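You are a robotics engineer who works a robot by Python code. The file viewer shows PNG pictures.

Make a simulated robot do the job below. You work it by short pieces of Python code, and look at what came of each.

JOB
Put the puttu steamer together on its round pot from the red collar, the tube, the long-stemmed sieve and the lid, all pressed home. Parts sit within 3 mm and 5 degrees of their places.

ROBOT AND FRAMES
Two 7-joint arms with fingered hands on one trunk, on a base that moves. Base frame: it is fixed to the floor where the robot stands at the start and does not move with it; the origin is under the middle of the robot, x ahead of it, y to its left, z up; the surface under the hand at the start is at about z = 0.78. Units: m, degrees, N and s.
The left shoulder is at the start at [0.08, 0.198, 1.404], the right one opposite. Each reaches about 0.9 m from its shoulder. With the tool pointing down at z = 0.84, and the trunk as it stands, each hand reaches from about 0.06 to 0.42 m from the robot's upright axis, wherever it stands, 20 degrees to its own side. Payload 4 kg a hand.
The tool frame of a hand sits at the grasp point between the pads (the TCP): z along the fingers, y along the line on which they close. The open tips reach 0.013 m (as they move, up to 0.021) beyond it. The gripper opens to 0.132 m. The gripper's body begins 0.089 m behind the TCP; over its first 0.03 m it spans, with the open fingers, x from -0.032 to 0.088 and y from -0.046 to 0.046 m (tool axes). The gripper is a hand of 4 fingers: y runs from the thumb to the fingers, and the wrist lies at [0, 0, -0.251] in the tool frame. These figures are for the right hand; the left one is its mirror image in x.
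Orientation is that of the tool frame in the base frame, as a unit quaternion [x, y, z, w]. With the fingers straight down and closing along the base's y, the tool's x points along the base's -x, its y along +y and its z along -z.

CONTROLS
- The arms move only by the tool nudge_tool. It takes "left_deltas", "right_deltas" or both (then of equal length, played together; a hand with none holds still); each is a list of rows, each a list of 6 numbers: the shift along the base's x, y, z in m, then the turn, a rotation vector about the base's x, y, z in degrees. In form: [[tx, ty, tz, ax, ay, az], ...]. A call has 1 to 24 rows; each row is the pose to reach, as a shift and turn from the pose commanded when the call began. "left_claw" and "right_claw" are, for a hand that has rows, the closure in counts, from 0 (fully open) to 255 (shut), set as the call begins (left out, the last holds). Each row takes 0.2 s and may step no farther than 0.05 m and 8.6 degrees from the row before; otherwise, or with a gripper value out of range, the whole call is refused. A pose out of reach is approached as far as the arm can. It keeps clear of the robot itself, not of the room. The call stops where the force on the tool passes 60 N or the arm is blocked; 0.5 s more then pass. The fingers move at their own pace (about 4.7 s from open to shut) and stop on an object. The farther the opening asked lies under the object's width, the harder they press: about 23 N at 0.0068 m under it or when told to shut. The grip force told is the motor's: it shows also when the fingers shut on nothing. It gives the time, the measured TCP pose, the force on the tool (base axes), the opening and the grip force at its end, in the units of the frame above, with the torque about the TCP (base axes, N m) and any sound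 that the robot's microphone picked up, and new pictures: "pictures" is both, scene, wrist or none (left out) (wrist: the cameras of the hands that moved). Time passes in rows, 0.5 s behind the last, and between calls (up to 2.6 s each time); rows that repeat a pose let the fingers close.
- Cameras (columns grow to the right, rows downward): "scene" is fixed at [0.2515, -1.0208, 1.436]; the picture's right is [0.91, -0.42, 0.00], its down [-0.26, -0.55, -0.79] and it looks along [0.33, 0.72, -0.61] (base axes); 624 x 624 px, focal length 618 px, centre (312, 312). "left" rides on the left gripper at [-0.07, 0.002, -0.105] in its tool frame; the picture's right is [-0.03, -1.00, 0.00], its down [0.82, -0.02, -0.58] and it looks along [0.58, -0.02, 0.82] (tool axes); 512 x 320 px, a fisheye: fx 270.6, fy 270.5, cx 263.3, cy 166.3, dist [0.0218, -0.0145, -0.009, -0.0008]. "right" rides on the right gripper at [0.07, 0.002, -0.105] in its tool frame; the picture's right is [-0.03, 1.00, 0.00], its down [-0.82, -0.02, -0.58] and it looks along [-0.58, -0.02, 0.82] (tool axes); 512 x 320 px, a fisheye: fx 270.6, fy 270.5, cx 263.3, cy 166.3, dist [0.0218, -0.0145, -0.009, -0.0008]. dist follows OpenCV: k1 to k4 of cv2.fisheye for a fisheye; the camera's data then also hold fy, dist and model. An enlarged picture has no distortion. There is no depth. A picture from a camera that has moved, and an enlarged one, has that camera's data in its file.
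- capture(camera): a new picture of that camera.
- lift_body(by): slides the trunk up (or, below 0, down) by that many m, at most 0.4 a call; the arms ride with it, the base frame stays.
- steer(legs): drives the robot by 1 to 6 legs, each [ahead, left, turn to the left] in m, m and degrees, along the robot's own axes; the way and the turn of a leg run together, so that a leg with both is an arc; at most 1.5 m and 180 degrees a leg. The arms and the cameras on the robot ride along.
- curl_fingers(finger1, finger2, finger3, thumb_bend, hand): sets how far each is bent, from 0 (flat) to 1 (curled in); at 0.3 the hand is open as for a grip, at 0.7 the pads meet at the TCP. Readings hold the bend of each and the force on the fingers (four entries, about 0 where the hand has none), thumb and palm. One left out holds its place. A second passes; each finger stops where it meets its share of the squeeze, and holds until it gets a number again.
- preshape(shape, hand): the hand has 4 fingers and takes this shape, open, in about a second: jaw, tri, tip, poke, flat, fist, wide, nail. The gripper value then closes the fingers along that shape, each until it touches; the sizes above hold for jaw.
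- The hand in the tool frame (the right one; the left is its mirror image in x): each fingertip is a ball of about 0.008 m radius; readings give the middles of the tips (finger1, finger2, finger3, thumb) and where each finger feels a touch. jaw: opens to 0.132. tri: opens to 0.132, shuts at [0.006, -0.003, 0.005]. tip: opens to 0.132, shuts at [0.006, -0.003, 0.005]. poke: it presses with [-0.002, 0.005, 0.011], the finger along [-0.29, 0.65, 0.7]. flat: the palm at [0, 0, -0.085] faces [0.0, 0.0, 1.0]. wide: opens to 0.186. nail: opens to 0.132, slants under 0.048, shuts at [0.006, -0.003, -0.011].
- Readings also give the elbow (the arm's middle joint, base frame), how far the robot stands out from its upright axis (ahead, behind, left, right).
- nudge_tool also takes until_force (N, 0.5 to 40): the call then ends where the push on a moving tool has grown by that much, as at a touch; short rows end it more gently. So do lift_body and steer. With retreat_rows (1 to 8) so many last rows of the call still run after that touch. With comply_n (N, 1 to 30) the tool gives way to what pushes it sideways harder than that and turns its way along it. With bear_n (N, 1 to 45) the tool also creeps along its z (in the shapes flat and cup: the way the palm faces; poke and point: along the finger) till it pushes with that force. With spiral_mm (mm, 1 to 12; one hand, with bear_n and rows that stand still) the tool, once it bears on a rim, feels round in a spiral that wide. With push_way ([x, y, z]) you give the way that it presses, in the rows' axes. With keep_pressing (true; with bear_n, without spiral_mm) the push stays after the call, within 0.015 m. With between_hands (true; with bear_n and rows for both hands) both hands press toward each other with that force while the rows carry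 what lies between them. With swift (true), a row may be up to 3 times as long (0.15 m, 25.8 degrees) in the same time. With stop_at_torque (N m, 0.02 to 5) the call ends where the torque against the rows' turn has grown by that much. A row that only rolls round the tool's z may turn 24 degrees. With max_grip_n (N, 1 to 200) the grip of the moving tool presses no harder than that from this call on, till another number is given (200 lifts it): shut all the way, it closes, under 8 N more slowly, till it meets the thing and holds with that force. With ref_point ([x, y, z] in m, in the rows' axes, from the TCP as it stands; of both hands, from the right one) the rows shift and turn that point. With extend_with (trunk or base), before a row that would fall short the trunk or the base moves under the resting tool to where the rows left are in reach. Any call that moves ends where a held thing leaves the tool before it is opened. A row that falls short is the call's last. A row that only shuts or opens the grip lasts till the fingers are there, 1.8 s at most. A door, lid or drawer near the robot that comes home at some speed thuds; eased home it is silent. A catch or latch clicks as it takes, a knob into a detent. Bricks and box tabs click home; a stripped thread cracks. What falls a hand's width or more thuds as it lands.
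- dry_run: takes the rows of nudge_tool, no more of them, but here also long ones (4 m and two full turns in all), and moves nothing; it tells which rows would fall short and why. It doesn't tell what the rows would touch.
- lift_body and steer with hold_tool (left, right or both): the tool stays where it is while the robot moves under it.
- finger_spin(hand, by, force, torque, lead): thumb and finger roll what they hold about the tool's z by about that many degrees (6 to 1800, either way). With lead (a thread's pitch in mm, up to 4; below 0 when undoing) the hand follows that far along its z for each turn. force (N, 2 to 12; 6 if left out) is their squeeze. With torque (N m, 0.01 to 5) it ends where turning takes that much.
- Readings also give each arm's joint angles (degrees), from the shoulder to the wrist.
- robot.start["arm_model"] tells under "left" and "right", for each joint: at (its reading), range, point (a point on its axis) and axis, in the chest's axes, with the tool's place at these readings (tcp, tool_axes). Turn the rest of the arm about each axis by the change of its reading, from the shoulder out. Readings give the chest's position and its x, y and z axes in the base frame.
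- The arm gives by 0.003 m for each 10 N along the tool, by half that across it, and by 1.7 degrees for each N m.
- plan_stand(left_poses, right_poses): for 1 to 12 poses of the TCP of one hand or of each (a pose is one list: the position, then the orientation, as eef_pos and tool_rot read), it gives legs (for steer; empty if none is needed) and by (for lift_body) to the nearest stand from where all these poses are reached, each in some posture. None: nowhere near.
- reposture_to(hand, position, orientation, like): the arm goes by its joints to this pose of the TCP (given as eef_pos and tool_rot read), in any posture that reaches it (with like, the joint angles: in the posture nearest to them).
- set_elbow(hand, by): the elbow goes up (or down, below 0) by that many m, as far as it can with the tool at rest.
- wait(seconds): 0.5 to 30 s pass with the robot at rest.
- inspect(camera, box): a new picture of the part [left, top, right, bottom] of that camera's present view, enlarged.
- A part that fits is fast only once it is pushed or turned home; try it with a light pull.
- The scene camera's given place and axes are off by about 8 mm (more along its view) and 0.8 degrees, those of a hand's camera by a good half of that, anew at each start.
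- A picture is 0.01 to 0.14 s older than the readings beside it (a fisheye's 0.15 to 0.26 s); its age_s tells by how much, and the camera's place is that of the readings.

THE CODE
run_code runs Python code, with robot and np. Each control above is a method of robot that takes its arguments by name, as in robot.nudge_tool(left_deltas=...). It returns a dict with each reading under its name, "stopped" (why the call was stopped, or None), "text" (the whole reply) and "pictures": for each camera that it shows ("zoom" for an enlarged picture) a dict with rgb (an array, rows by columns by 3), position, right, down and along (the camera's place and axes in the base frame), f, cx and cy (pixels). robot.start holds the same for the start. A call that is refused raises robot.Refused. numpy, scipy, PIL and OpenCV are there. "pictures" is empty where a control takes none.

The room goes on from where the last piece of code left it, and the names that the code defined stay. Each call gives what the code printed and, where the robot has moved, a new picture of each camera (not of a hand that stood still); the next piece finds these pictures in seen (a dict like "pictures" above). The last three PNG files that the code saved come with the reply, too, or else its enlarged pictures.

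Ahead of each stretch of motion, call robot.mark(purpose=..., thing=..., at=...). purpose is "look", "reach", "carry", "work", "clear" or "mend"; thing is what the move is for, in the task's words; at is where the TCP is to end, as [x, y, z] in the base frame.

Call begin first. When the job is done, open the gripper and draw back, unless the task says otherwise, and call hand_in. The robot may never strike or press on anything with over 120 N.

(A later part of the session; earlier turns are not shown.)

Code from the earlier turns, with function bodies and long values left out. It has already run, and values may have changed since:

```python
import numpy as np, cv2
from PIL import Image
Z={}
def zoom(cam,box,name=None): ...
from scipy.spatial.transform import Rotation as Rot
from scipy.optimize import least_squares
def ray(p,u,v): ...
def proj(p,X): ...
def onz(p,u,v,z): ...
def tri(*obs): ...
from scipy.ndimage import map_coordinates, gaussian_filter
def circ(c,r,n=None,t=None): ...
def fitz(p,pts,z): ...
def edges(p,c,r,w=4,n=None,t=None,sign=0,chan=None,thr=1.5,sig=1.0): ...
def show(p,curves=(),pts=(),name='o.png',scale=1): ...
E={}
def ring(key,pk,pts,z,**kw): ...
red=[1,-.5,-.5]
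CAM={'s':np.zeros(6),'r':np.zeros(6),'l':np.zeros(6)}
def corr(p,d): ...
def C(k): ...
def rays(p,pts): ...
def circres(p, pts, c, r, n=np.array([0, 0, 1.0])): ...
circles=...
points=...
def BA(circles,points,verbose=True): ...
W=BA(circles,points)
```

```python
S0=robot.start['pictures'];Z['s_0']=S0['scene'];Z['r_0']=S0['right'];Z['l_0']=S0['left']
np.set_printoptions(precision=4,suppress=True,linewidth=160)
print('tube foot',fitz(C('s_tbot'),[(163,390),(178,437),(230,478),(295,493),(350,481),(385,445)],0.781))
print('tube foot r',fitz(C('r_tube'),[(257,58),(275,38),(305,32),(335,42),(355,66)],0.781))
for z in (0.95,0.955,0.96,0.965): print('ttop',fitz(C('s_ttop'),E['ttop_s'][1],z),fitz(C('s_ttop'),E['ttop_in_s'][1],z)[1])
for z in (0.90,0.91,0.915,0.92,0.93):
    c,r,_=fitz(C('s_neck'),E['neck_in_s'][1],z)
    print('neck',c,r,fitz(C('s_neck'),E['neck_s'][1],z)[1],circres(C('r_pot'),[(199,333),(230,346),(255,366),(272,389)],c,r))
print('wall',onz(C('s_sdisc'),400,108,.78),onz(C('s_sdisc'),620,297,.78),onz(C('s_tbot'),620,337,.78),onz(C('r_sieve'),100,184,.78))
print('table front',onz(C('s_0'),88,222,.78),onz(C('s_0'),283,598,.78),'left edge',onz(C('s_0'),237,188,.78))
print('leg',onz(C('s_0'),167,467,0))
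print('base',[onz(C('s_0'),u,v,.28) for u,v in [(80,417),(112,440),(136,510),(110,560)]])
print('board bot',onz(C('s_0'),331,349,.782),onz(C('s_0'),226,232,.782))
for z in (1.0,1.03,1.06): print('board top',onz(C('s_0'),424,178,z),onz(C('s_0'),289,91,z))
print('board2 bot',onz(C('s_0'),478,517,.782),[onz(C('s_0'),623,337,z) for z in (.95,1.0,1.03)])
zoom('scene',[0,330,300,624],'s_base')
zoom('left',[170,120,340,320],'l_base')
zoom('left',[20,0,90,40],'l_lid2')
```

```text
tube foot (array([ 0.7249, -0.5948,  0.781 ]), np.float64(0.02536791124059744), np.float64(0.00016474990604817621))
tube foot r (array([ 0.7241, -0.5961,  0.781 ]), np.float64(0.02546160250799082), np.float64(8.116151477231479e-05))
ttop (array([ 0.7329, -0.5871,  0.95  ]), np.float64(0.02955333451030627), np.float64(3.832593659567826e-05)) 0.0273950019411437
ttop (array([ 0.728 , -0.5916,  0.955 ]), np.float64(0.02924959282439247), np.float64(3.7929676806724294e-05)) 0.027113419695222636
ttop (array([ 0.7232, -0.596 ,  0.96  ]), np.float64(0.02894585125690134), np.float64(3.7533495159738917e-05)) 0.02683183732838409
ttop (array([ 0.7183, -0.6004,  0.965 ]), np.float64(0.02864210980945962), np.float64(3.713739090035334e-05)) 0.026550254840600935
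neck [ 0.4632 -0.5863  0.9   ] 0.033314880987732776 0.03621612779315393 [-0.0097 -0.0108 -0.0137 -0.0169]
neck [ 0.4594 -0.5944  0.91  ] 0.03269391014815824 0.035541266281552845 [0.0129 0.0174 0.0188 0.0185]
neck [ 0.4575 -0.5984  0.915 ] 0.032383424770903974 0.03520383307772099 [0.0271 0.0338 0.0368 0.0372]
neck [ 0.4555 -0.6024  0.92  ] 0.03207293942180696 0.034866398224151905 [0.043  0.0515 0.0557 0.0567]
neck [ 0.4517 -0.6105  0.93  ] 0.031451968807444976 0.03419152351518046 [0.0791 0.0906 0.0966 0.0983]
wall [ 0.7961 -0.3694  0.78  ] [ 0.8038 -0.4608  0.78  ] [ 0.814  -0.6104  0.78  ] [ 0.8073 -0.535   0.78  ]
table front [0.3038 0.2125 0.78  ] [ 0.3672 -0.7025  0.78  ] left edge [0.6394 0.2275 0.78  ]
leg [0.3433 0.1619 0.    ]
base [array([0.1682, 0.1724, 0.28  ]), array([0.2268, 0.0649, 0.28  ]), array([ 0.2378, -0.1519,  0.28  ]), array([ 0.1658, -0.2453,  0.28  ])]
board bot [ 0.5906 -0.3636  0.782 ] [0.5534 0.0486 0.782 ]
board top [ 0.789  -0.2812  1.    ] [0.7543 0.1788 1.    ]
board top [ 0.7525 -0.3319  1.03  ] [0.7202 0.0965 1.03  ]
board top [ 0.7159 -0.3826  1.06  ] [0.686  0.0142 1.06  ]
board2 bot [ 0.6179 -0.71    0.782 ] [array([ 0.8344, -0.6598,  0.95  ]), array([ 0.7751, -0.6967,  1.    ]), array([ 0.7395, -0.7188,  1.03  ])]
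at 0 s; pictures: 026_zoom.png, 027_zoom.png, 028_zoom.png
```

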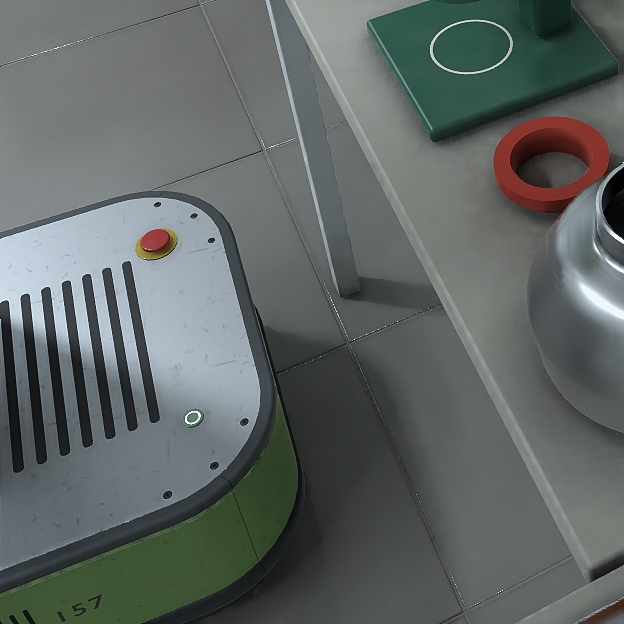

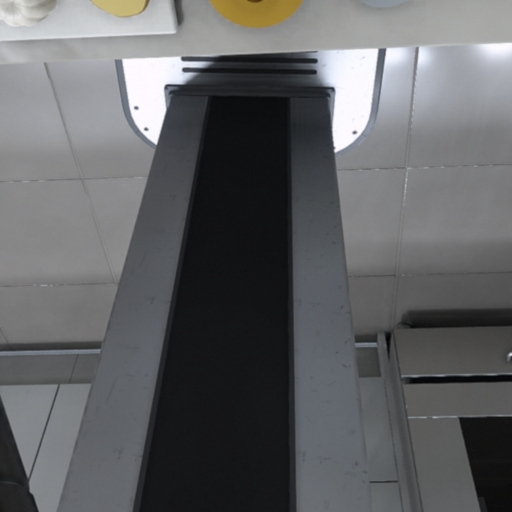

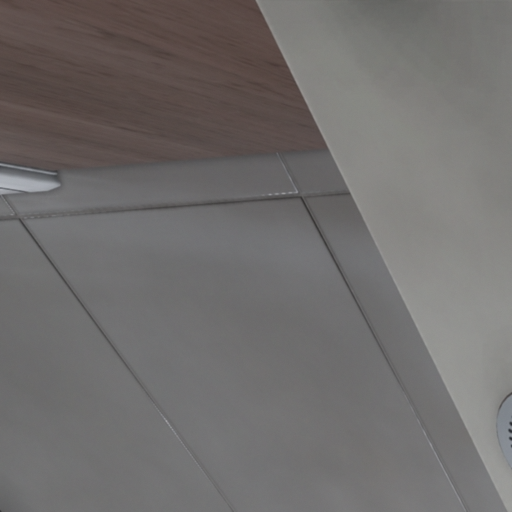

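```python
AM=robot.start['arm_model']
def fk(h,q,all=False):
    m=AM[h];R=np.eye(3);t=np.zeros(3);pts=[]
    for i in range(7):
        a=np.array(m['axis'][i]);a/=np.linalg.norm(a);p=np.array(m['point'][i])
        pts.append(R@p+t)
        Ri=Rot.from_rotvec(a*np.radians(q[i]-m['at'][i])).as_matrix()
        t=R@(p-Ri@p)+t;R=R@Ri
    P=R@np.array(m['tcp'])+t;Rt=R@np.array(m['tool_axes']).T
    return (P,Rt,pts) if all else (P,Rt)
# planar reach map: wrist (d,dz) against forearm elevation
h='right';q0=np.array(AM[h]['at'])
L=[]
def planar(q2,q3,q4):
    q=q0.copy();q[0]=0;q[1:4]=q2,q3,q4
    P,Rt,pts=fk(h,q,True);return [ (p-pts[1])[[0,2]] for p in pts]
print(np.array(planar(0,0,0)))
pp=planar(0,0,0);l1=pp[2];l2=pp[3]-pp[2];l3=pp[5]-pp[3]
cz=lambda v:v[0]+1j*v[1]
a,b,c=np.meshgrid(np.arange(-62,121,1.),np.arange(-22,92,1.),np.arange(6,144,1.),indexing='ij')
w=cz(l1)*np.exp(1j*np.radians(a))+cz(l2)*np.exp(1j*np.radians(a+b))+cz(l3)*np.exp(1j*np.radians(a+b+c));el=a+b+c-90
for tilt in (0,10,20,30,45):
    ok=el<=27+tilt
    t=w[ok]+0.2514*np.exp(1j*np.radians(-90+tilt))
    s=[]
    for z in (0.8,0.83,0.92,0.95,1.04,1.08,1.12,1.17,1.22,1.27):
        m=(abs(t.imag+1.404-z)<.003)&(t.real>0.05)
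        s.append(f"{z}:{t.real[m].min():.2f}-{t.real[m].max():.2f}" if m.any() else f"{z}:none")
    print(tilt,' '.join(s))
del a,b,c,w,el
# lid size
for k,pts in (('s_lid',[(218,405),(222,428),(245,450),(275,463)]),('r_lid',[(201,190),(235,152),(275,132),(330,121),(377,135)]),('l_lid',[(243,71),(280,102),(310,160),(313,195),(298,222)])):
    for z in (0.79,0.795,0.80): print(k,z,[np.round(np.linalg.norm(onz(C(k),u,v,z)[:2]-W['lknob'][:2]),4) for u,v in pts])
for k,pts in (('s_lid',[(233,300),(245,326),(280,343),(325,349)]),('r_lid',[(268,243),(300,205),(345,180),(400,173),(427,190)]),('l_lid',[(200,49),(240,78),(270,130),(276,170),(258,194),(225,172)])):
    for z in (0.815,0.82,0.825): print(k,z,[np.round(np.linalg.norm(onz(C(k),u,v,z)[:2]-W['lknob'][:2]),4) for u,v in pts])
zoom('scene',[130,245,200,315],'s_fing')
zoom('right',[385,95,470,215],'r_fing')
zoom('right',[80,105,165,225],'r_fing2')
```

```text
[[-0.0002  0.1   ]
 [ 0.      0.    ]
 [ 0.0003 -0.1679]
 [ 0.0366 -0.3358]
 [ 0.0007 -0.4334]
 [ 0.0011 -0.641 ]
 [-0.0612 -0.6089]]
0 0.8:0.05-0.54 0.83:0.05-0.56 0.92:0.05-0.60 0.95:0.07-0.62 1.04:0.24-0.64 1.08:0.40-0.64 1.12:0.45-0.65 1.17:0.48-0.65 1.22:0.53-0.64 1.27:0.58-0.64
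10 0.8:0.05-0.58 0.83:0.05-0.60 0.92:0.09-0.65 0.95:0.11-0.66 1.04:0.15-0.68 1.08:0.23-0.69 1.12:0.39-0.69 1.17:0.46-0.69 1.22:0.50-0.69 1.27:0.52-0.68
20 0.8:0.05-0.62 0.83:0.05-0.64 0.92:0.13-0.68 0.95:0.15-0.70 1.04:0.19-0.72 1.08:0.19-0.73 1.12:0.19-0.73 1.17:0.39-0.73 1.22:0.47-0.73 1.27:0.51-0.72
30 0.8:0.05-0.65 0.83:0.05-0.67 0.92:0.15-0.72 0.95:0.18-0.73 1.04:0.22-0.76 1.08:0.23-0.76 1.12:0.23-0.77 1.17:0.22-0.77 1.22:0.37-0.77 1.27:0.46-0.77
45 0.8:0.05-0.67 0.83:0.05-0.69 0.92:0.14-0.75 0.95:0.19-0.76 1.04:0.26-0.80 1.08:0.27-0.81 1.12:0.28-0.82 1.17:0.28-0.82 1.22:0.27-0.82 1.27:0.25-0.82
s_lid 0.79 [np.float64(0.0325), np.float64(0.0312), np.float64(0.0299), np.float64(0.0289)]
s_lid 0.795 [np.float64(0.0315), np.float64(0.0335), np.float64(0.0354), np.float64(0.0365)]
s_lid 0.8 [np.float64(0.0336), np.float64(0.0383), np.float64(0.0425), np.float64(0.0448)]
r_lid 0.79 [np.float64(0.03), np.float64(0.0294), np.float64(0.0286), np.float64(0.0282), np.float64(0.0329)]
r_lid 0.795 [np.float64(0.0359), np.float64(0.0386), np.float64(0.0376), np.float64(0.0339), np.float64(0.0303)]
r_lid 0.8 [np.float64(0.0432), np.float64(0.048), np.float64(0.0468), np.float64(0.041), np.float64(0.0309)]
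l_lid 0.79 [np.float64(0.0333), np.float64(0.0318), np.float64(0.0309), np.float64(0.0299), np.float64(0.0314)]
l_lid 0.795 [np.float64(0.0316), np.float64(0.0327), np.float64(0.034), np.float64(0.0335), np.float64(0.0336)]
l_lid 0.8 [np.float64(0.0304), np.float64(0.034), np.float64(0.0372), np.float64(0.037), np.float64(0.036)]
s_lid 0.815 [np.float64(0.0273), np.float64(0.025), np.float64(0.0227), np.float64(0.0204)]
s_lid 0.82 [np.float64(0.0266), np.float64(0.0291), np.float64(0.0303), np.float64(0.03)]
s_lid 0.825 [np.float64(0.0298), np.float64(0.0358), np.float64(0.0391), np.float64(0.0398)]
r_lid 0.815 [np.float64(0.0258), np.float64(0.0209), np.float64(0.0227), np.float64(0.0242), np.float64(0.0288)]
r_lid 0.82 [np.float64(0.0295), np.float64(0.0307), np.float64(0.0322), np.float64(0.0283), np.float64(0.0246)]
r_lid 0.825 [np.float64(0.036), np.float64(0.0407), np.float64(0.042), np.float64(0.0351), np.float64(0.0248)]
l_lid 0.815 [np.float64(0.0273), np.float64(0.026), np.float64(0.0256), np.float64(0.0253), np.float64(0.0263), np.float64(0.0239)]
l_lid 0.82 [np.float64(0.0251), np.float64(0.0271), np.float64(0.029), np.float64(0.0291), np.float64(0.0283), np.float64(0.0228)]
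l_lid 0.825 [np.float64(0.0236), np.float64(0.0287), np.float64(0.0326), np.float64(0.033), np.float64(0.0307), np.float64(0.0226)]
at 0 s; pictures: 029_zoom.png, 030_zoom.png, 031_zoom.png
```

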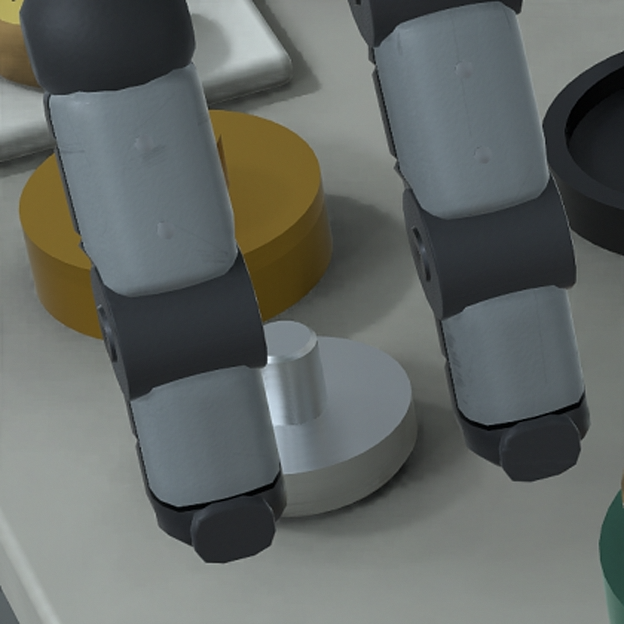

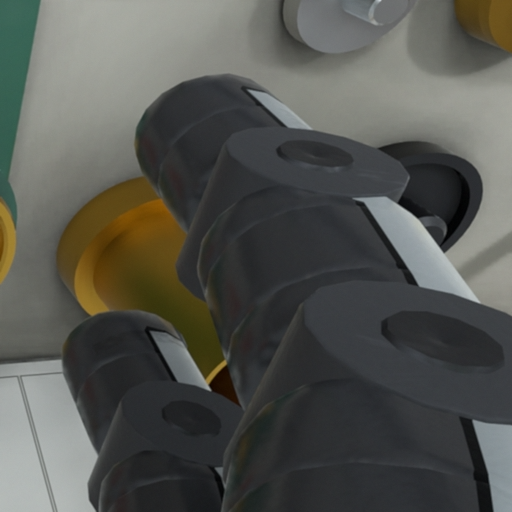

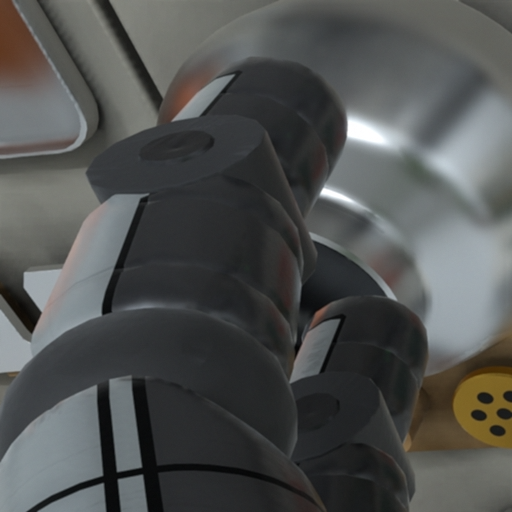

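```python
ST=dict(robot.start)
def upd(r):
    ST.update({k:v for k,v in r.items() if k!='pictures'});return r
def pose(h): return np.array(ST[h+'_eef_pos'],float),Rot.from_quat(ST[h+'_tool_rot'])
DOWN=Rot.from_quat([0,1,0,0])
def yaw(a): return Rot.from_euler('z',a,degrees=True)*DOWN
def ease(n,ramp=.25):
    t=(np.arange(2000)+.5)/2000;v=np.minimum(1,np.minimum(t,1-t)/ramp);s=np.r_[0,np.cumsum(v)];s/=s[-1]
    return np.interp(np.arange(1,n+1)/n,np.linspace(0,1,2001),s)
def bez(P,s):
    P=[np.array(p,float) for p in P];t=np.linspace(0,1,400)[:,None]
    Q=[p+0*t for p in P]
    while len(Q)>1: Q=[(1-t)*a+t*b for a,b in zip(Q[:-1],Q[1:])]
    Q=Q[0];L=np.r_[0,np.cumsum(np.linalg.norm(np.diff(Q,axis=0),axis=1))]+np.arange(400)*1e-12
    return np.stack([np.interp(s*L[-1],L,Q[:,i]) for i in range(3)],1)
def rows(h,to,R=None,via=(),n=10,rv=None,ramp=.25):
    p,R0=pose(h);s=ease(n,ramp);P=bez([p,*via,to],s)-p
    if rv is None: rv=np.zeros(3) if R is None else np.degrees((R*R0.inv()).as_rotvec())
    out=np.c_[P,np.outer(s,rv)];d=np.diff(np.r_[np.zeros((1,6)),out],axis=0)
    print('max step',np.linalg.norm(d[:,:3],axis=1).max().round(4),np.linalg.norm(d[:,3:],axis=1).max().round(2))
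    return out.round(5).tolist()
def brief(r,h):
    print('t',r.get('clock'),'stopped',r['stopped'])
    for k in ('eef_pos','tool_rot','wrist_force','wrist_torque','finger_gap','finger_force','finger forces','fingertips','joint angles'):
        print(' ',k,r.get(h+'_'+k))
    print('  tool z',Rot.from_quat(r[h+'_tool_rot']).as_matrix()[:,2],'trunk',r.get('trunk travel left (down, up)'),'base',r.get('robot x, y, heading'))
LR=rows('left',[0.655,0.188,0.925],via=[[0.55,0.17,1.04],[0.655,0.188,1.0]],n=20,rv=[0,0,140],ramp=.15)
print(robot.dry_run(left_deltas=LR)['text'])
print(robot.plan_stand(left_poses=[[0.658,0.188,0.81,*yaw(140).as_quat()]])['text'])
print(robot.plan_stand(right_poses=[[0.45,-0.44,0.80,0,1,0,0],[0.4615,-0.59,1.07,0,1,0,0],[0.724,-0.595,0.93,0,1,0,0],[0.731,-0.442,0.955,0,1,0,0]])['text'])
```

```text
max step 0.0215 8.24
every row is in reach
left fingertips at the last pose, as now bent (base frame): [[0.591, 0.144, 0.923], [0.619, 0.12, 0.923], [0.714, 0.234, 0.923], [0.686, 0.257, 0.923]]
legs: [[0.15, -0.075, 0.0]]
by: -0.1
legs: [[0.15, -0.15, 0.0], [0.0, 0.0, 30.0]]
by: 0.0
at 0 s; pictures: scene
```

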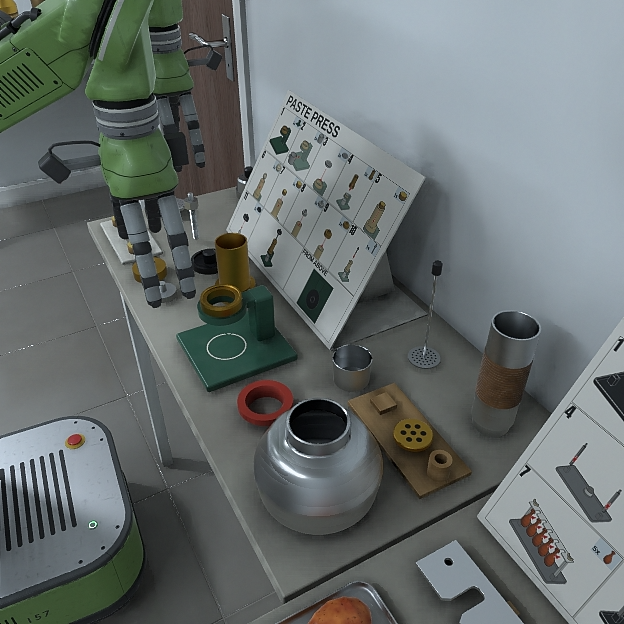

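```python
robot.mark(purpose='reach',thing='lid',at=[0.658,0.188,0.812])
r=upd(robot.nudge_tool(left_deltas=LR,left_claw=75));brief(r,'left')
```

```text
t 5.1 stopped None
  eef_pos [0.6516, 0.1892, 0.9277]
  tool_rot [0.939, -0.344, -0.003, 0.0]
  wrist_force [-1.0, 0.0, -0.4]
  wrist_torque [0.0, 0.03, -0.02]
  finger_gap 0.0909
  finger_force 0.1
  finger forces [0.0, 0.0, 0.1, 0.1, 0.0, 0.0]
  fingertips [[-0.0177, 0.054, 0.0052], [0.0177, 0.0541, 0.0048], [0.0177, -0.0538, 0.0049], [-0.018, -0.0542, 0.0053]]
  joint angles [-0.9, 47.9, -6.2, 52.8, 141.1, 116.2, 11.8]
  tool z [-0.0056  0.0021 -1.    ] trunk [-0.813, 0.027] base [0.0011, -0.0003, -0.0]
at 5 s; pictures: scene, left
```

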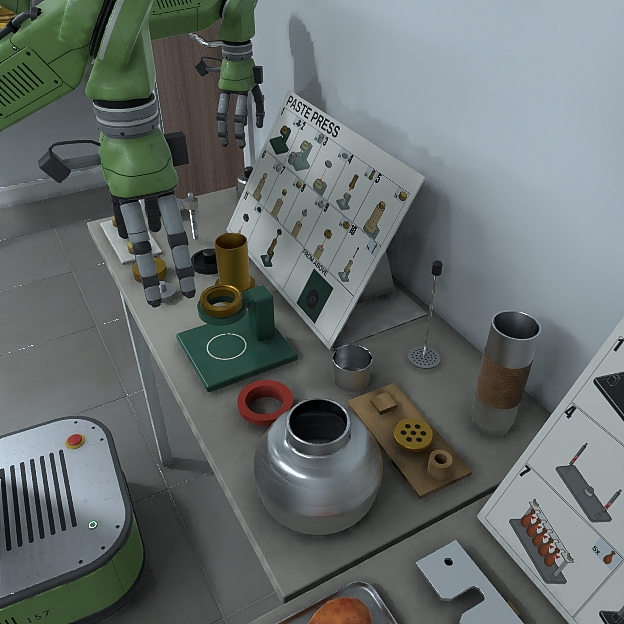

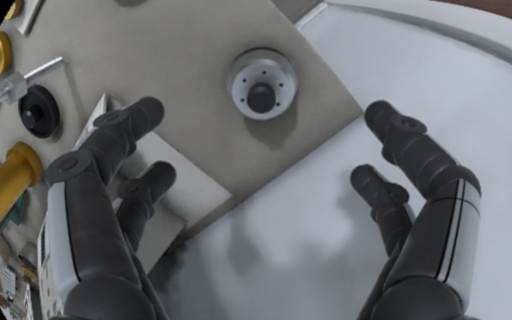

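```python
print(r['text'])
Z['l_1']=seen['left']
zoom('left',[217,38,307,128],'l_lid3')
zoom('left',[0,50,90,140],'l_bolt3')
zoom('scene',[190,60,294,210],'s_lh1')
for z in (0.81,0.82,0.83): print(onz(C('l_1'),263,92,z))
```

```text
clock: 5.1
left_eef_pos: [0.6516, 0.1892, 0.9277]
left_tool_rot: [0.939, -0.344, -0.003, 0.0]
left_wrist_force: [-1.0, 0.0, -0.4]
left_wrist_torque: [0.0, 0.03, -0.02]
left_finger_gap: 0.0909
left_finger_force: 0.1
left_shape: jaw
left_bend: [0.42, 0.42, 0.42, 0.43]
left_finger forces: [0.0, 0.0, 0.1, 0.1, 0.0, 0.0]
left_fingertips: [[-0.0177, 0.054, 0.0052], [0.0177, 0.0541, 0.0048], [0.0177, -0.0538, 0.0049], [-0.018, -0.0542, 0.0053]]
left_joint angles: [-0.9, 47.9, -6.2, 52.8, 141.1, 116.2, 11.8]
left_elbow: [0.3424, 0.1929, 1.1928]
right_eef_pos: [0.3377, -0.4081, 1.0505]
right_tool_rot: [0.0, 1.0, 0.002, -0.001]
right_wrist_force: [0.3, 0.5, -0.4]
right_wrist_torque: [0.01, 0.02, 0.02]
right_finger_gap: 0.1316
right_finger_force: 0.1
right_shape: jaw
right_bend: [0.3, 0.3, 0.3, 0.3]
right_finger forces: [0.0, 0.0, 0.1, 0.0, 0.1, 0.1]
right_fingertips: [[0.0176, 0.074, 0.0054], [-0.0181, 0.0735, 0.0048], [-0.0183, -0.0736, 0.0048], [0.0171, -0.0739, 0.0049]]
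right_joint angles: [39.5, -39.9, 89.1, 68.0, 108.6, 161.0, -20.9]
right_elbow: [0.1132, -0.2246, 1.1979]
left joints allow a turn about the tool's z of: [190.0, -160.0]
trunk travel left (down, up): [-0.813, 0.027]
robot x, y, heading: [0.0011, -0.0003, -0.0]
stands out: [0.721, 0.275, 0.275, 0.491]
chest position: [0.0036, -0.0011, 1.4066]
chest axes: [[1.0, 0.0, -0.0024], [0.0, 1.0, 0.0004], [0.0024, -0.0004, 1.0]]
[0.6575 0.1775 0.81  ]
[0.6549 0.1798 0.82  ]
[0.6522 0.1821 0.83  ]
at 5 s; pictures: 038_zoom.png, 039_zoom.png, 040_zoom.png
```

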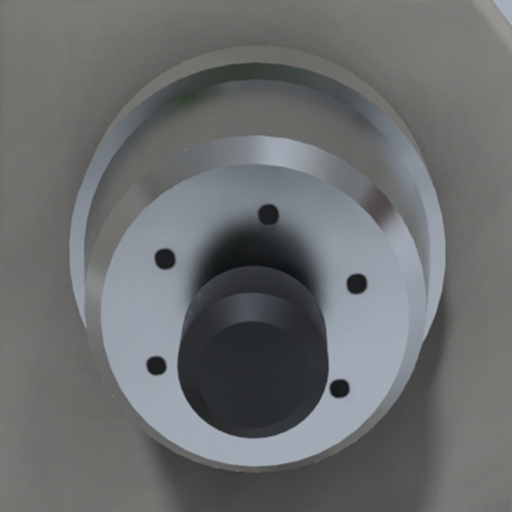

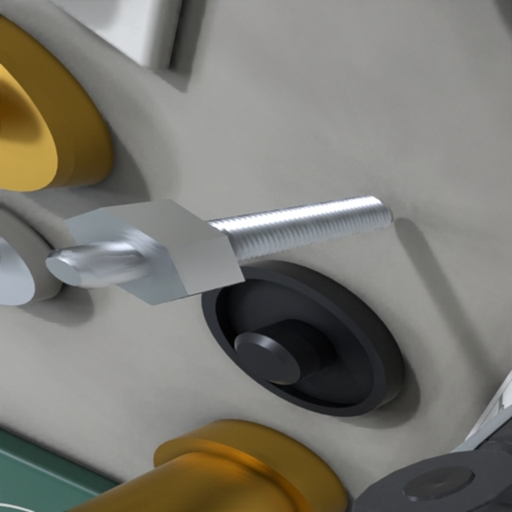

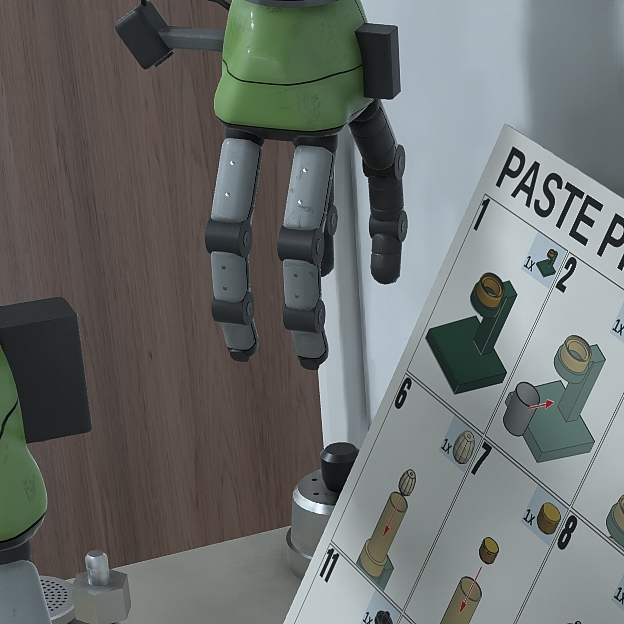

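```python
points['lknob'].append(('l_lid3',253,375))
points['bolt'].append(('l_bolt3',64,271))
points['wheel']=[('l_bolt3',267,362),('s_left',373,318)]
W=BA(circles,points)
ring('lidtop_l','l_lid3',[(102,312),(255,164),(410,315),(256,466),(150,208),(362,424)],0.825,thr=1)
ring('lidbody_l','l_lid3',[(85,303),(257,135),(427,305),(256,472),(140,183)],0.822,thr=1)
for z in (0.815,0.82,0.825,0.83): print('top',fitz(C('l_lid3'),E['lidtop_l'][1],z),'body',fitz(C('l_lid3'),E['lidbody_l'][1],z))
for z in (0.79,0.795,0.80): print('skirt',fitz(C('l_lid3'),[(69,245),(80,185),(125,116),(257,63),(390,118),(445,250),(435,310),(78,305)],z))
for z in (0.775,0.78,0.785): print('skirt bot',fitz(C('l_lid3'),[(257,44),(170,66),(340,64),(130,95),(385,96)],z))
for z in (0.84,0.845,0.85): print('knob',onz(C('l_lid3'),253,375,z))
```

```text
white_s mrad 0.15
   white_r mrad 0.12
   white_l mrad 0.21
   brass_s mrad 0.06
   brass_r mrad 0.05
   collar_s mrad 0.15
   collar_r mrad 0.1
   sd_s mrad 0.05
   sd_r mrad 0.06
   cup_s mrad 0.07
   cup_r mrad 0.16
   sknob s_sknob mrad 0.1
   sknob r_sieve mrad 0.23
   lknob r_lid mrad 1.65
   lknob s_lid mrad 0.49
   lknob l_lid mrad 1.8
   lknob l_lid3 mrad 0.31
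   bolt s_left mrad 0.56
   bolt l_all mrad 1.77
   bolt r_left mrad 3.32
   bolt l_bolt3 mrad 0.45
   stub s_left mrad 0.42
   stub l_all mrad 1.13
   stub r_left mrad 1.17
   board s_cup mrad 1.24
   board l_green mrad 2.64
   board r_cup mrad 1.76
   wheel l_bolt3 mrad 0.06
   wheel s_left mrad 0.05
s [ 4.1 -3.2  7.3] [-0.67 -0.14  0.01]
r [-1.7  0.2  2.8] [-0.26 -0.04  0.25]
l [-0.   3.   2.1] [ 0.11 -0.47 -0.04]
white [ 0.4389 -0.3013  0.7965  0.0309] [1.2 1.8 2.7 0.2]
brass [ 0.439  -0.301   0.8906  0.0208] [1.1 1.7 2.6 0.1]
collar [ 0.4495 -0.44    0.8043  0.0389] [1.5 2.3 2.7 0.2]
sd [ 0.7113 -0.4426  0.7868  0.0249] [1.9 2.5 2.9 0.2]
cup [ 0.5882 -0.4356  0.8261  0.0279] [1.5 2.3 2.7 0.2]
sknob [ 0.7114 -0.4422  0.9617] [2.  2.4 2.7]
lknob [0.6547 0.1815 0.8473] [1.2 0.7 3.1]
bolt [0.4883 0.037  0.889 ] [0.4 0.8 2.8]
stub [ 0.3865 -0.1106  0.8094] [0.9 1.3 2.8]
board [ 0.5883 -0.3661  0.7852] [1.4 2.1 2.9]
wheel [ 0.4909 -0.0498  0.8097] [0.8 1.3 3. ]
lidtop_l [0.6538 0.1844 0.825 ] dia 0.0477 res 3e-05 176
lidbody_l [0.6535 0.1847 0.822 ] dia 0.0536 res 3e-05 154
top (array([0.6578, 0.1786, 0.815 ]), np.float64(0.02498904924839014), np.float64(2.027554887864408e-05)) body (array([0.6567, 0.1796, 0.815 ]), np.float64(0.02763966089077229), np.float64(3.8143107965063136e-05))
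top (array([0.6565, 0.1798, 0.82  ]), np.float64(0.02441610554618016), np.float64(1.9778799602463912e-05)) body (array([0.6554, 0.1807, 0.82  ]), np.float64(0.02700600681992917), np.float64(3.7234241841615015e-05))
top (array([0.6551, 0.181 , 0.825 ]), np.float64(0.023843161384509804), np.float64(1.9283006429714547e-05)) body (array([0.6541, 0.1819, 0.825 ]), np.float64(0.026372350296056942), np.float64(3.6326846547659816e-05))
top (array([0.6538, 0.1821, 0.83  ]), np.float64(0.023270216748186103), np.float64(1.8811330187091732e-05)) body (array([0.6528, 0.183 , 0.83  ]), np.float64(0.02573869123071505), np.float64(3.542095608171855e-05))
skirt (array([0.6563, 0.1798, 0.79  ]), np.float64(0.033066770317217144), np.float64(8.408621298090779e-05))
skirt (array([0.6551, 0.1808, 0.795 ]), np.float64(0.03238659441618604), np.float64(8.240018637822866e-05))
skirt (array([0.654 , 0.1818, 0.8   ]), np.float64(0.03170641779063005), np.float64(8.071192617399234e-05))
skirt bot (array([0.6571, 0.179 , 0.775 ]), np.float64(0.03446960439369877), np.float64(5.354877437482863e-06))
skirt bot (array([0.656, 0.18 , 0.78 ]), np.float64(0.03380177156980146), np.float64(5.2511291390583414e-06))
skirt bot (array([0.6549, 0.181 , 0.785 ]), np.float64(0.03313393874591527), np.float64(5.147380831307946e-06))
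knob [0.6569 0.1795 0.84  ]
knob [0.6554 0.1808 0.845 ]
knob [0.6539 0.1821 0.85  ]
at 5 s; pictures: none, as the robot has not moved
```

```python
robot.mark(purpose='reach',thing='lid',at=[0.655,0.181,0.816])
r=upd(robot.lift_body(by=-0.10));brief(r,'left')
r=upd(robot.nudge_tool(left_deltas=rows('left',[0.655,0.181,0.816],yaw(140),n=4)));brief(r,'left')
```

```text
t 6.8 stopped None
  eef_pos [0.6532, 0.1879, 0.8292]
  tool_rot [0.939, -0.344, -0.002, 0.0]
  wrist_force [0.8, 0.0, 0.1]
  wrist_torque [0.01, 0.01, -0.03]
  finger_gap 0.0909
  finger_force 0.0
  finger forces [0.1, 0.0, 0.0, 0.1, 0.0, 0.0]
  fingertips [[-0.0177, 0.054, 0.0052], [0.0177, 0.0541, 0.0048], [0.0177, -0.0538, 0.0049], [-0.018, -0.0542, 0.0053]]
  joint angles [-0.9, 48.7, -7.9, 53.9, 141.0, 116.5, 11.7]
  tool z [-0.0038  0.0014 -1.    ] trunk [-0.716, 0.124] base [0.0011, -0.0003, -0.0]
max step 0.005 0.11
t 8.0 stopped None
  eef_pos [0.6531, 0.1808, 0.8147]
  tool_rot [0.94, -0.341, 0.001, 0.0]
  wrist_force [-0.1, -1.1, 0.6]
  wrist_torque [0.0, 0.0, -0.02]
  finger_gap 0.0909
  finger_force 0.1
  finger forces [0.1, 0.0, 0.0, 0.0, 0.0, 0.0]
  fingertips [[-0.0177, 0.054, 0.0052], [0.0177, 0.0541, 0.0048], [0.0177, -0.0538, 0.0049], [-0.018, -0.0542, 0.0053]]
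  joint angles [-1.5, 49.7, -9.1, 51.2, 143.7, 111.7, 15.3]
  tool z [ 0.0019 -0.0007 -1.    ] trunk [-0.716, 0.124] base [0.0011, -0.0003, -0.0]
at 8 s; pictures: scene, right, left
```

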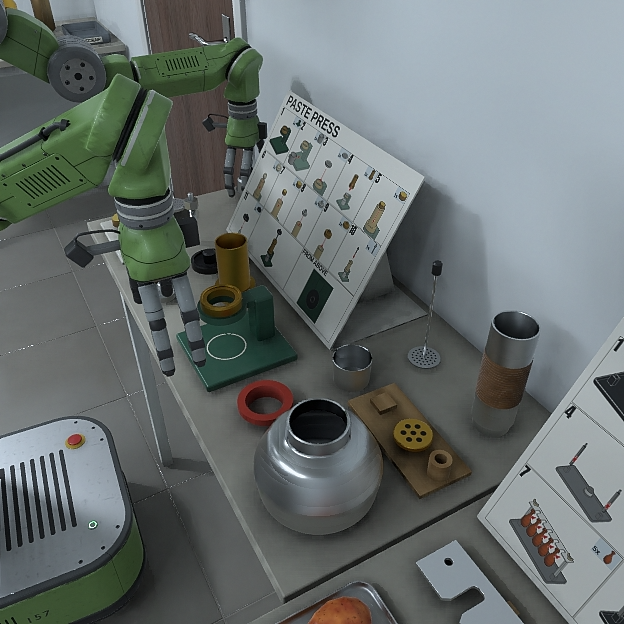

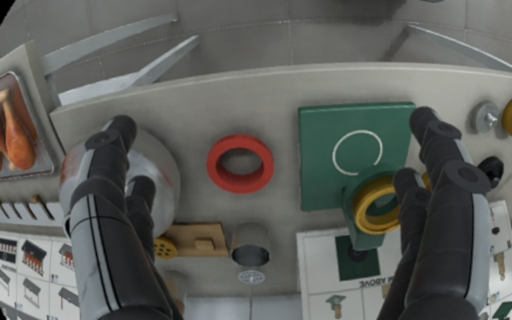

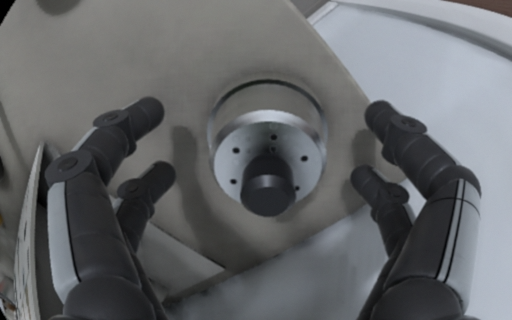

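```python
Z['r_2']=seen['right'];Z['l_2']=seen['left']
def zoomat(cam,full,X,half,name):
    u,v=proj(C(full),np.array(X))[0];H,Wd=Z[full]['rgb'].shape[:2]
    b=[max(0,u-half),max(0,v-half),min(Wd,u+half),min(H,v+half)]
    return zoom(cam,[int(round(x)) for x in b],name)
def track(key,pk,c,r,ws=(10,4,2.5),**kw):
    p=C(pk);z=c[2]
    for w in ws:
        q=edges(p,c,r,w=w,**kw);c,r,e=fitz(p,q,z)
    rr=abs(circres(p,q,c,r));q=q[rr<max(4*np.median(rr),.0004)]
    E[key]=(pk,q);print(key,c.round(4),'dia',round(2*r,4),'res',round(e,5),len(q));return c,r
zoomat('right','r_2',W['white'][:3],40,'r_white2');track('white_r2','r_white2',W['white'][:3],W['white'][3],sign=-1,chan=[1,0,0],thr=10)
zoomat('right','r_2',W['cup'][:3],40,'r_cup2');track('cup_r2','r_cup2',W['cup'][:3],W['cup'][3],sign=-1)
zoomat('right','r_2',W['collar'][:3],45,'r_collar2');track('collar_r2','r_collar2',W['collar'][:3],W['collar'][3],chan=[1,0,0],thr=.5,sign=-1)
zoom('left',[195,70,345,220],'l_lid4')
track('lidtop_l2','l_lid4',np.array([0.6551,0.181,0.825]),0.0238,ws=(12,5,2.5),thr=1,t=np.radians(np.arange(20,260,2.)))
circles['white'][0].append('white_r2');circles['collar'][0].append('collar_r2')
circles['lidtop']=(['lidtop_l','lidtop_l2'],[0.6551,0.181,0.825,0.0238])
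W=BA(circles,points)
show(C('l_lid4'),[circ(W['lidtop'][:3],W['lidtop'][3])],E['lidtop_l2'][1][::4],'a.png',1.5);
```

```text
white_r2 [ 0.4399 -0.3007  0.7965] dia 0.0621 res 4e-05 154
cup_r2 [ 0.5907 -0.4358  0.8261] dia 0.0585 res 9e-05 170
collar_r2 [ 0.4505 -0.4401  0.8043] dia 0.0782 res 6e-05 177
lidtop_l2 [0.6541 0.1818 0.825 ] dia 0.0483 res 9e-05 62
   white_s mrad 0.15
   white_r mrad 0.07
   white_l mrad 0.25
   white_r2 mrad 0.13
   brass_s mrad 0.05
   brass_r mrad 0.07
   collar_s mrad 0.13
   collar_r mrad 0.19
   collar_r2 mrad 0.17
   sd_s mrad 0.06
   sd_r mrad 0.06
   cup_s mrad 0.09
   cup_r mrad 0.18
   lidtop_l mrad 0.24
   lidtop_l2 mrad 0.74
   sknob s_sknob mrad 0.15
   sknob r_sieve mrad 0.32
   lknob r_lid mrad 1.84
   lknob s_lid mrad 0.19
   lknob l_lid mrad 1.33
   lknob l_lid3 mrad 0.41
   bolt s_left mrad 1.0
   bolt l_all mrad 1.08
   bolt r_left mrad 2.83
   bolt l_bolt3 mrad 1.1
   stub s_left mrad 0.59
   stub l_all mrad 1.16
   stub r_left mrad 1.24
   board s_cup mrad 1.33
   board l_green mrad 4.01
   board r_cup mrad 1.98
   wheel l_bolt3 mrad 0.52
   wheel s_left mrad 0.41
s [ 2.4 -3.8 16.9] [-0.58 -0.07 -0.12]
r [0.  0.7 6.2] [-0.4   0.05  0.21]
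l [0.9 6.  3.7] [ 0.9  -0.54  0.03]
white [ 0.4403 -0.3001  0.7981  0.0306] [1.1 1.4 2.4 0.1]
brass [ 0.44   -0.3     0.8914  0.0206] [1.1 1.5 2.4 0.1]
collar [ 0.4509 -0.4375  0.806   0.0385] [1.4 1.6 2.4 0.1]
sd [ 0.7103 -0.4396  0.789   0.0247] [1.6 1.6 2.5 0.1]
cup [ 0.5881 -0.433   0.8278  0.0276] [1.4 1.6 2.4 0.1]
lidtop [0.6555 0.1816 0.8258 0.0237] [0.6 0.8 2.4 0.1]
sknob [ 0.7099 -0.4393  0.9622] [1.8 1.8 2.5]
lknob [0.6556 0.1818 0.8477] [1.  0.6 2.7]
bolt [0.4889 0.0363 0.8888] [0.3 0.6 2.5]
stub [ 0.3884 -0.1107  0.8102] [0.8 1.2 2.5]
board [ 0.5881 -0.3647  0.7881] [1.3 1.5 2.5]
wheel [ 0.4917 -0.0482  0.8097] [0.7 1.1 2.6]
at 8 s; pictures: a.png
```

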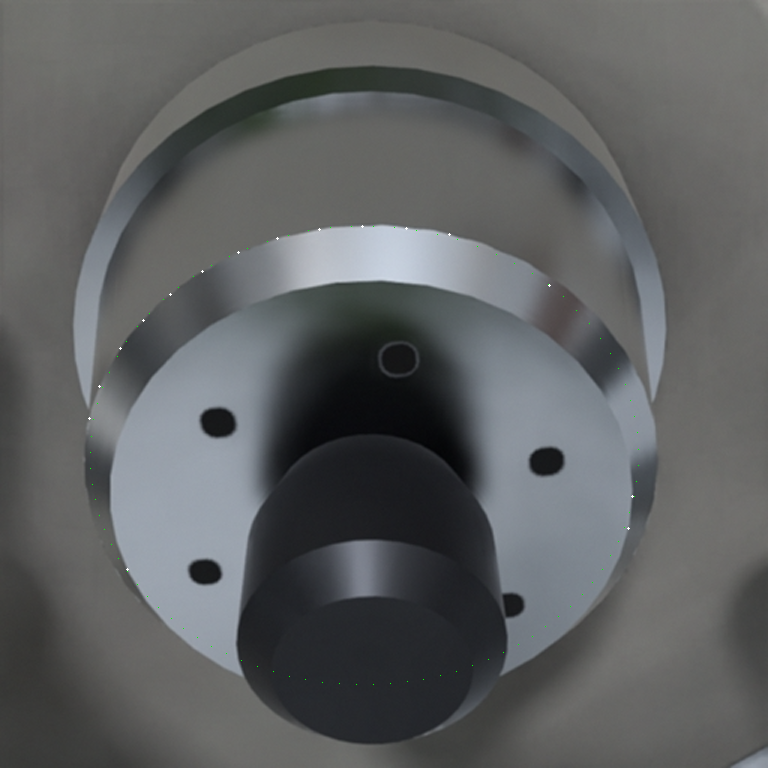

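```python
VIEW={}
def vk(k): return (k[0],)+tuple(np.round(Z[k]['position'],4))
def C(k): return corr(Z[k],CAM[k[0]]+VIEW.get(vk(k),0))
def BA(circles,points,extra=None,verbose=False):
    pks=[E[e][0] for o,i in circles.values() for e in o]+[a for o in points.values() for a,u,v in o]
    vs=sorted({vk(k) for k in pks if k[0]!='s'})
    x0=[*CAM['s'],*CAM['r'],*CAM['l']]+[0]*(6*len(vs));j0=len(x0)
    for k,(o,i) in circles.items(): x0+=list(i)
    for k,o in points.items(): x0+=list(tri(*[(C(a),u,v) for a,u,v in o])[0])
    def f(x,det=False):
        cam={'s':x[:6],'r':x[6:12],'l':x[12:18]};cache={};vo={v:x[18+6*i:24+6*i] for i,v in enumerate(vs)}
        def P(k):
            if k not in cache: cache[k]=corr(Z[k],cam[k[0]]+vo.get(vk(k),0))
            return cache[k]
        res=[x[:6]/np.r_[.004,.004,.007,[np.radians(.5)]*3],x[6:12]/np.r_[.0022,.0022,.0035,[np.radians(.28)]*3],x[12:18]/np.r_[.0022,.0022,.0035,[np.radians(.28)]*3]]
        res+=[v/np.r_[[.0005]*3,[np.radians(.1)]*3] for v in vo.values()]
        j=j0;out={}
        for k,(o,i) in circles.items():
            c=x[j:j+4];j+=4;out[k]=c
            for e in o:
                pk,q=E[e];rr=circres(P(pk),q,c[:3],c[3])
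                if det and (verbose or np.median(abs(rr))>3e-4): print('  ',e,'mrad',round(np.median(abs(rr))*1e3,2))
                rr=np.sign(rr)*np.sqrt(2*(np.sqrt(1+(rr/.0007)**2)-1))*.0007
                res.append(rr/.0004*np.sqrt(min(1,6/len(q))))
        for k,o in points.items():
            c=x[j:j+3];j+=3;out[k]=c
            for a,u,v in o:
                oo,d=ray(P(a),u,v);w=(c-oo)/np.linalg.norm(c-oo);rr=np.cross(w,d)
                if det and (verbose or np.linalg.norm(rr)>1.5e-3): print('  ',k,a,'mrad',round(np.linalg.norm(rr)*1e3,2))
                res.append(rr/(.0007 if a[0]=='s' else .0014))
        if extra: res.append(np.array(extra(out)))
        return (out,vo) if det else np.concatenate(res)
    o=least_squares(f,np.array(x0),x_scale=.01)
    CAM['s'],CAM['r'],CAM['l']=o.x[:6],o.x[6:12],o.x[12:18]
    sd=np.sqrt(np.diag(np.linalg.inv(o.jac.T@o.jac)))
    out,vo=f(o.x,True);VIEW.update(vo);print('cost',o.cost)
    for k in CAM: print(k,(CAM[k][:3]*1e3).round(1),np.degrees(CAM[k][3:]).round(2))
    for k,v in vo.items(): print('  view',k[0],np.array(k[1:]),(v[:3]*1e3).round(1),np.degrees(v[3:]).round(2))
    j=j0
    for k,v in out.items(): print(k,v.round(4),(sd[j:j+len(v)]*1e3).round(1));j+=len(v)
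    return out
ring('lidtop_l2','l_lid4',np.array([(110,495),(372,281),(633,490),(190,338),(555,338),(150,603),(592,603)])/1.5,0.825,thr=1,t=np.radians(np.arange(20,260,2.)))
points['lknob'].append(('l_lid4',372/1.5,664/1.5))
points['h1']=[('l_lid3',269,214.5),('l_lid4',398.5/1.5,359/1.5)]
points['h2']=[('l_lid3',165,259),('l_lid4',218.5/1.5,422/1.5)]
points['h3']=[('l_lid3',357,283.5),('l_lid4',546.5/1.5,461.5/1.5)]
extra=lambda o:[(o['sd'][2]-0.783)/.003,*((o['sd'][:2]-o['sknob'][:2])/.0003),*((o['white'][:2]-o['brass'][:2])/.0005),*((o['lidtop'][:2]-o['lknob'][:2])/.0003)]
W=BA(circles,points,extra)
show(C('l_lid4'),[circ(W['lidtop'][:3],W['lidtop'][3])],E['lidtop_l2'][1][::4],'a.png',1.5);
p,R=pose('left');tips=p+R.apply(ST['left_fingertips'])
def ball(pc,c,r=.008): return circ(c,r,c-pc['position'])
show(C('l_2'),[ball(C('l_2'),t) for t in tips],(),'b.png',2.5);
p,R=pose('right');tips=p+R.apply(ST['right_fingertips'])
show(C('r_2'),[ball(C('r_2'),t) for t in tips],(),'c.png',2.5);
```

```text
lidtop_l2 [0.6554 0.1828 0.825 ] dia 0.0467 res 4e-05 118
   lknob l_lid mrad 2.39
   bolt l_all mrad 2.26
   bolt r_left mrad 2.82
   bolt l_bolt3 mrad 1.53
   board l_green mrad 2.74
   board r_cup mrad 1.99
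cost 46.697090802148224
s [ 2.7 -2.6  5.9] [-0.78 -0.    0.15]
r [-3.5 -0.3  3.9] [-0.1  -0.11  0.28]
l [2.4 0.9 0.7] [-0.26 -0.51 -0.06]
  view l [ 0.5258 -0.0484  1.1295] [-0.   0.   0.1] [ 0.03 -0.13  0.04]
  view l [0.5976 0.2322 1.0331] [0.3 0.7 1.2] [-0.12  0.09 -0.04]
  view l [0.5999 0.224  0.9189] [-0.1 -0.7 -1.3] [ 0.06 -0.02 -0.01]
  view r [ 0.2685 -0.4071  1.1556] [-0.1  0.2 -0.3] [-0.05  0.    0.03]
  view r [ 0.2686 -0.4073  1.0572] [-0.1 -0.2  0.4] [ 0.04 -0.02  0.  ]
white [ 0.4386 -0.3035  0.7953  0.0309] [1.  1.1 1.7 0.1]
brass [ 0.4387 -0.3033  0.8897  0.0208] [1.  1.1 1.7 0.1]
collar [ 0.4488 -0.4422  0.8035  0.0388] [1.3 1.4 1.7 0.2]
sd [ 0.711  -0.4452  0.785   0.0249] [1.6 1.6 1.8 0.1]
cup [ 0.5876 -0.4381  0.8248  0.0279] [1.4 1.5 1.7 0.1]
lidtop [0.658  0.1823 0.8228 0.0241] [0.9 0.7 2.  0.1]
sknob [ 0.711  -0.4451  0.9603] [1.6 1.6 1.7]
lknob [0.6579 0.1824 0.8429] [0.9 0.7 1.9]
bolt [0.4891 0.0362 0.8867] [0.5 0.7 1.8]
stub [ 0.3865 -0.1125  0.8081] [0.9 0.9 1.9]
board [ 0.5881 -0.3684  0.7834] [1.3 1.4 1.8]
wheel [ 0.4921 -0.0513  0.8074] [0.9 1.2 1.9]
h1 [0.646  0.1947 0.8234] [1.  0.8 2.3]
h2 [0.6414 0.1782 0.8228] [0.9 0.9 2.3]
h3 [0.6625 0.1988 0.8234] [1.1 0.8 2.2]
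at 8 s; pictures: a.png, b.png, c.png
```

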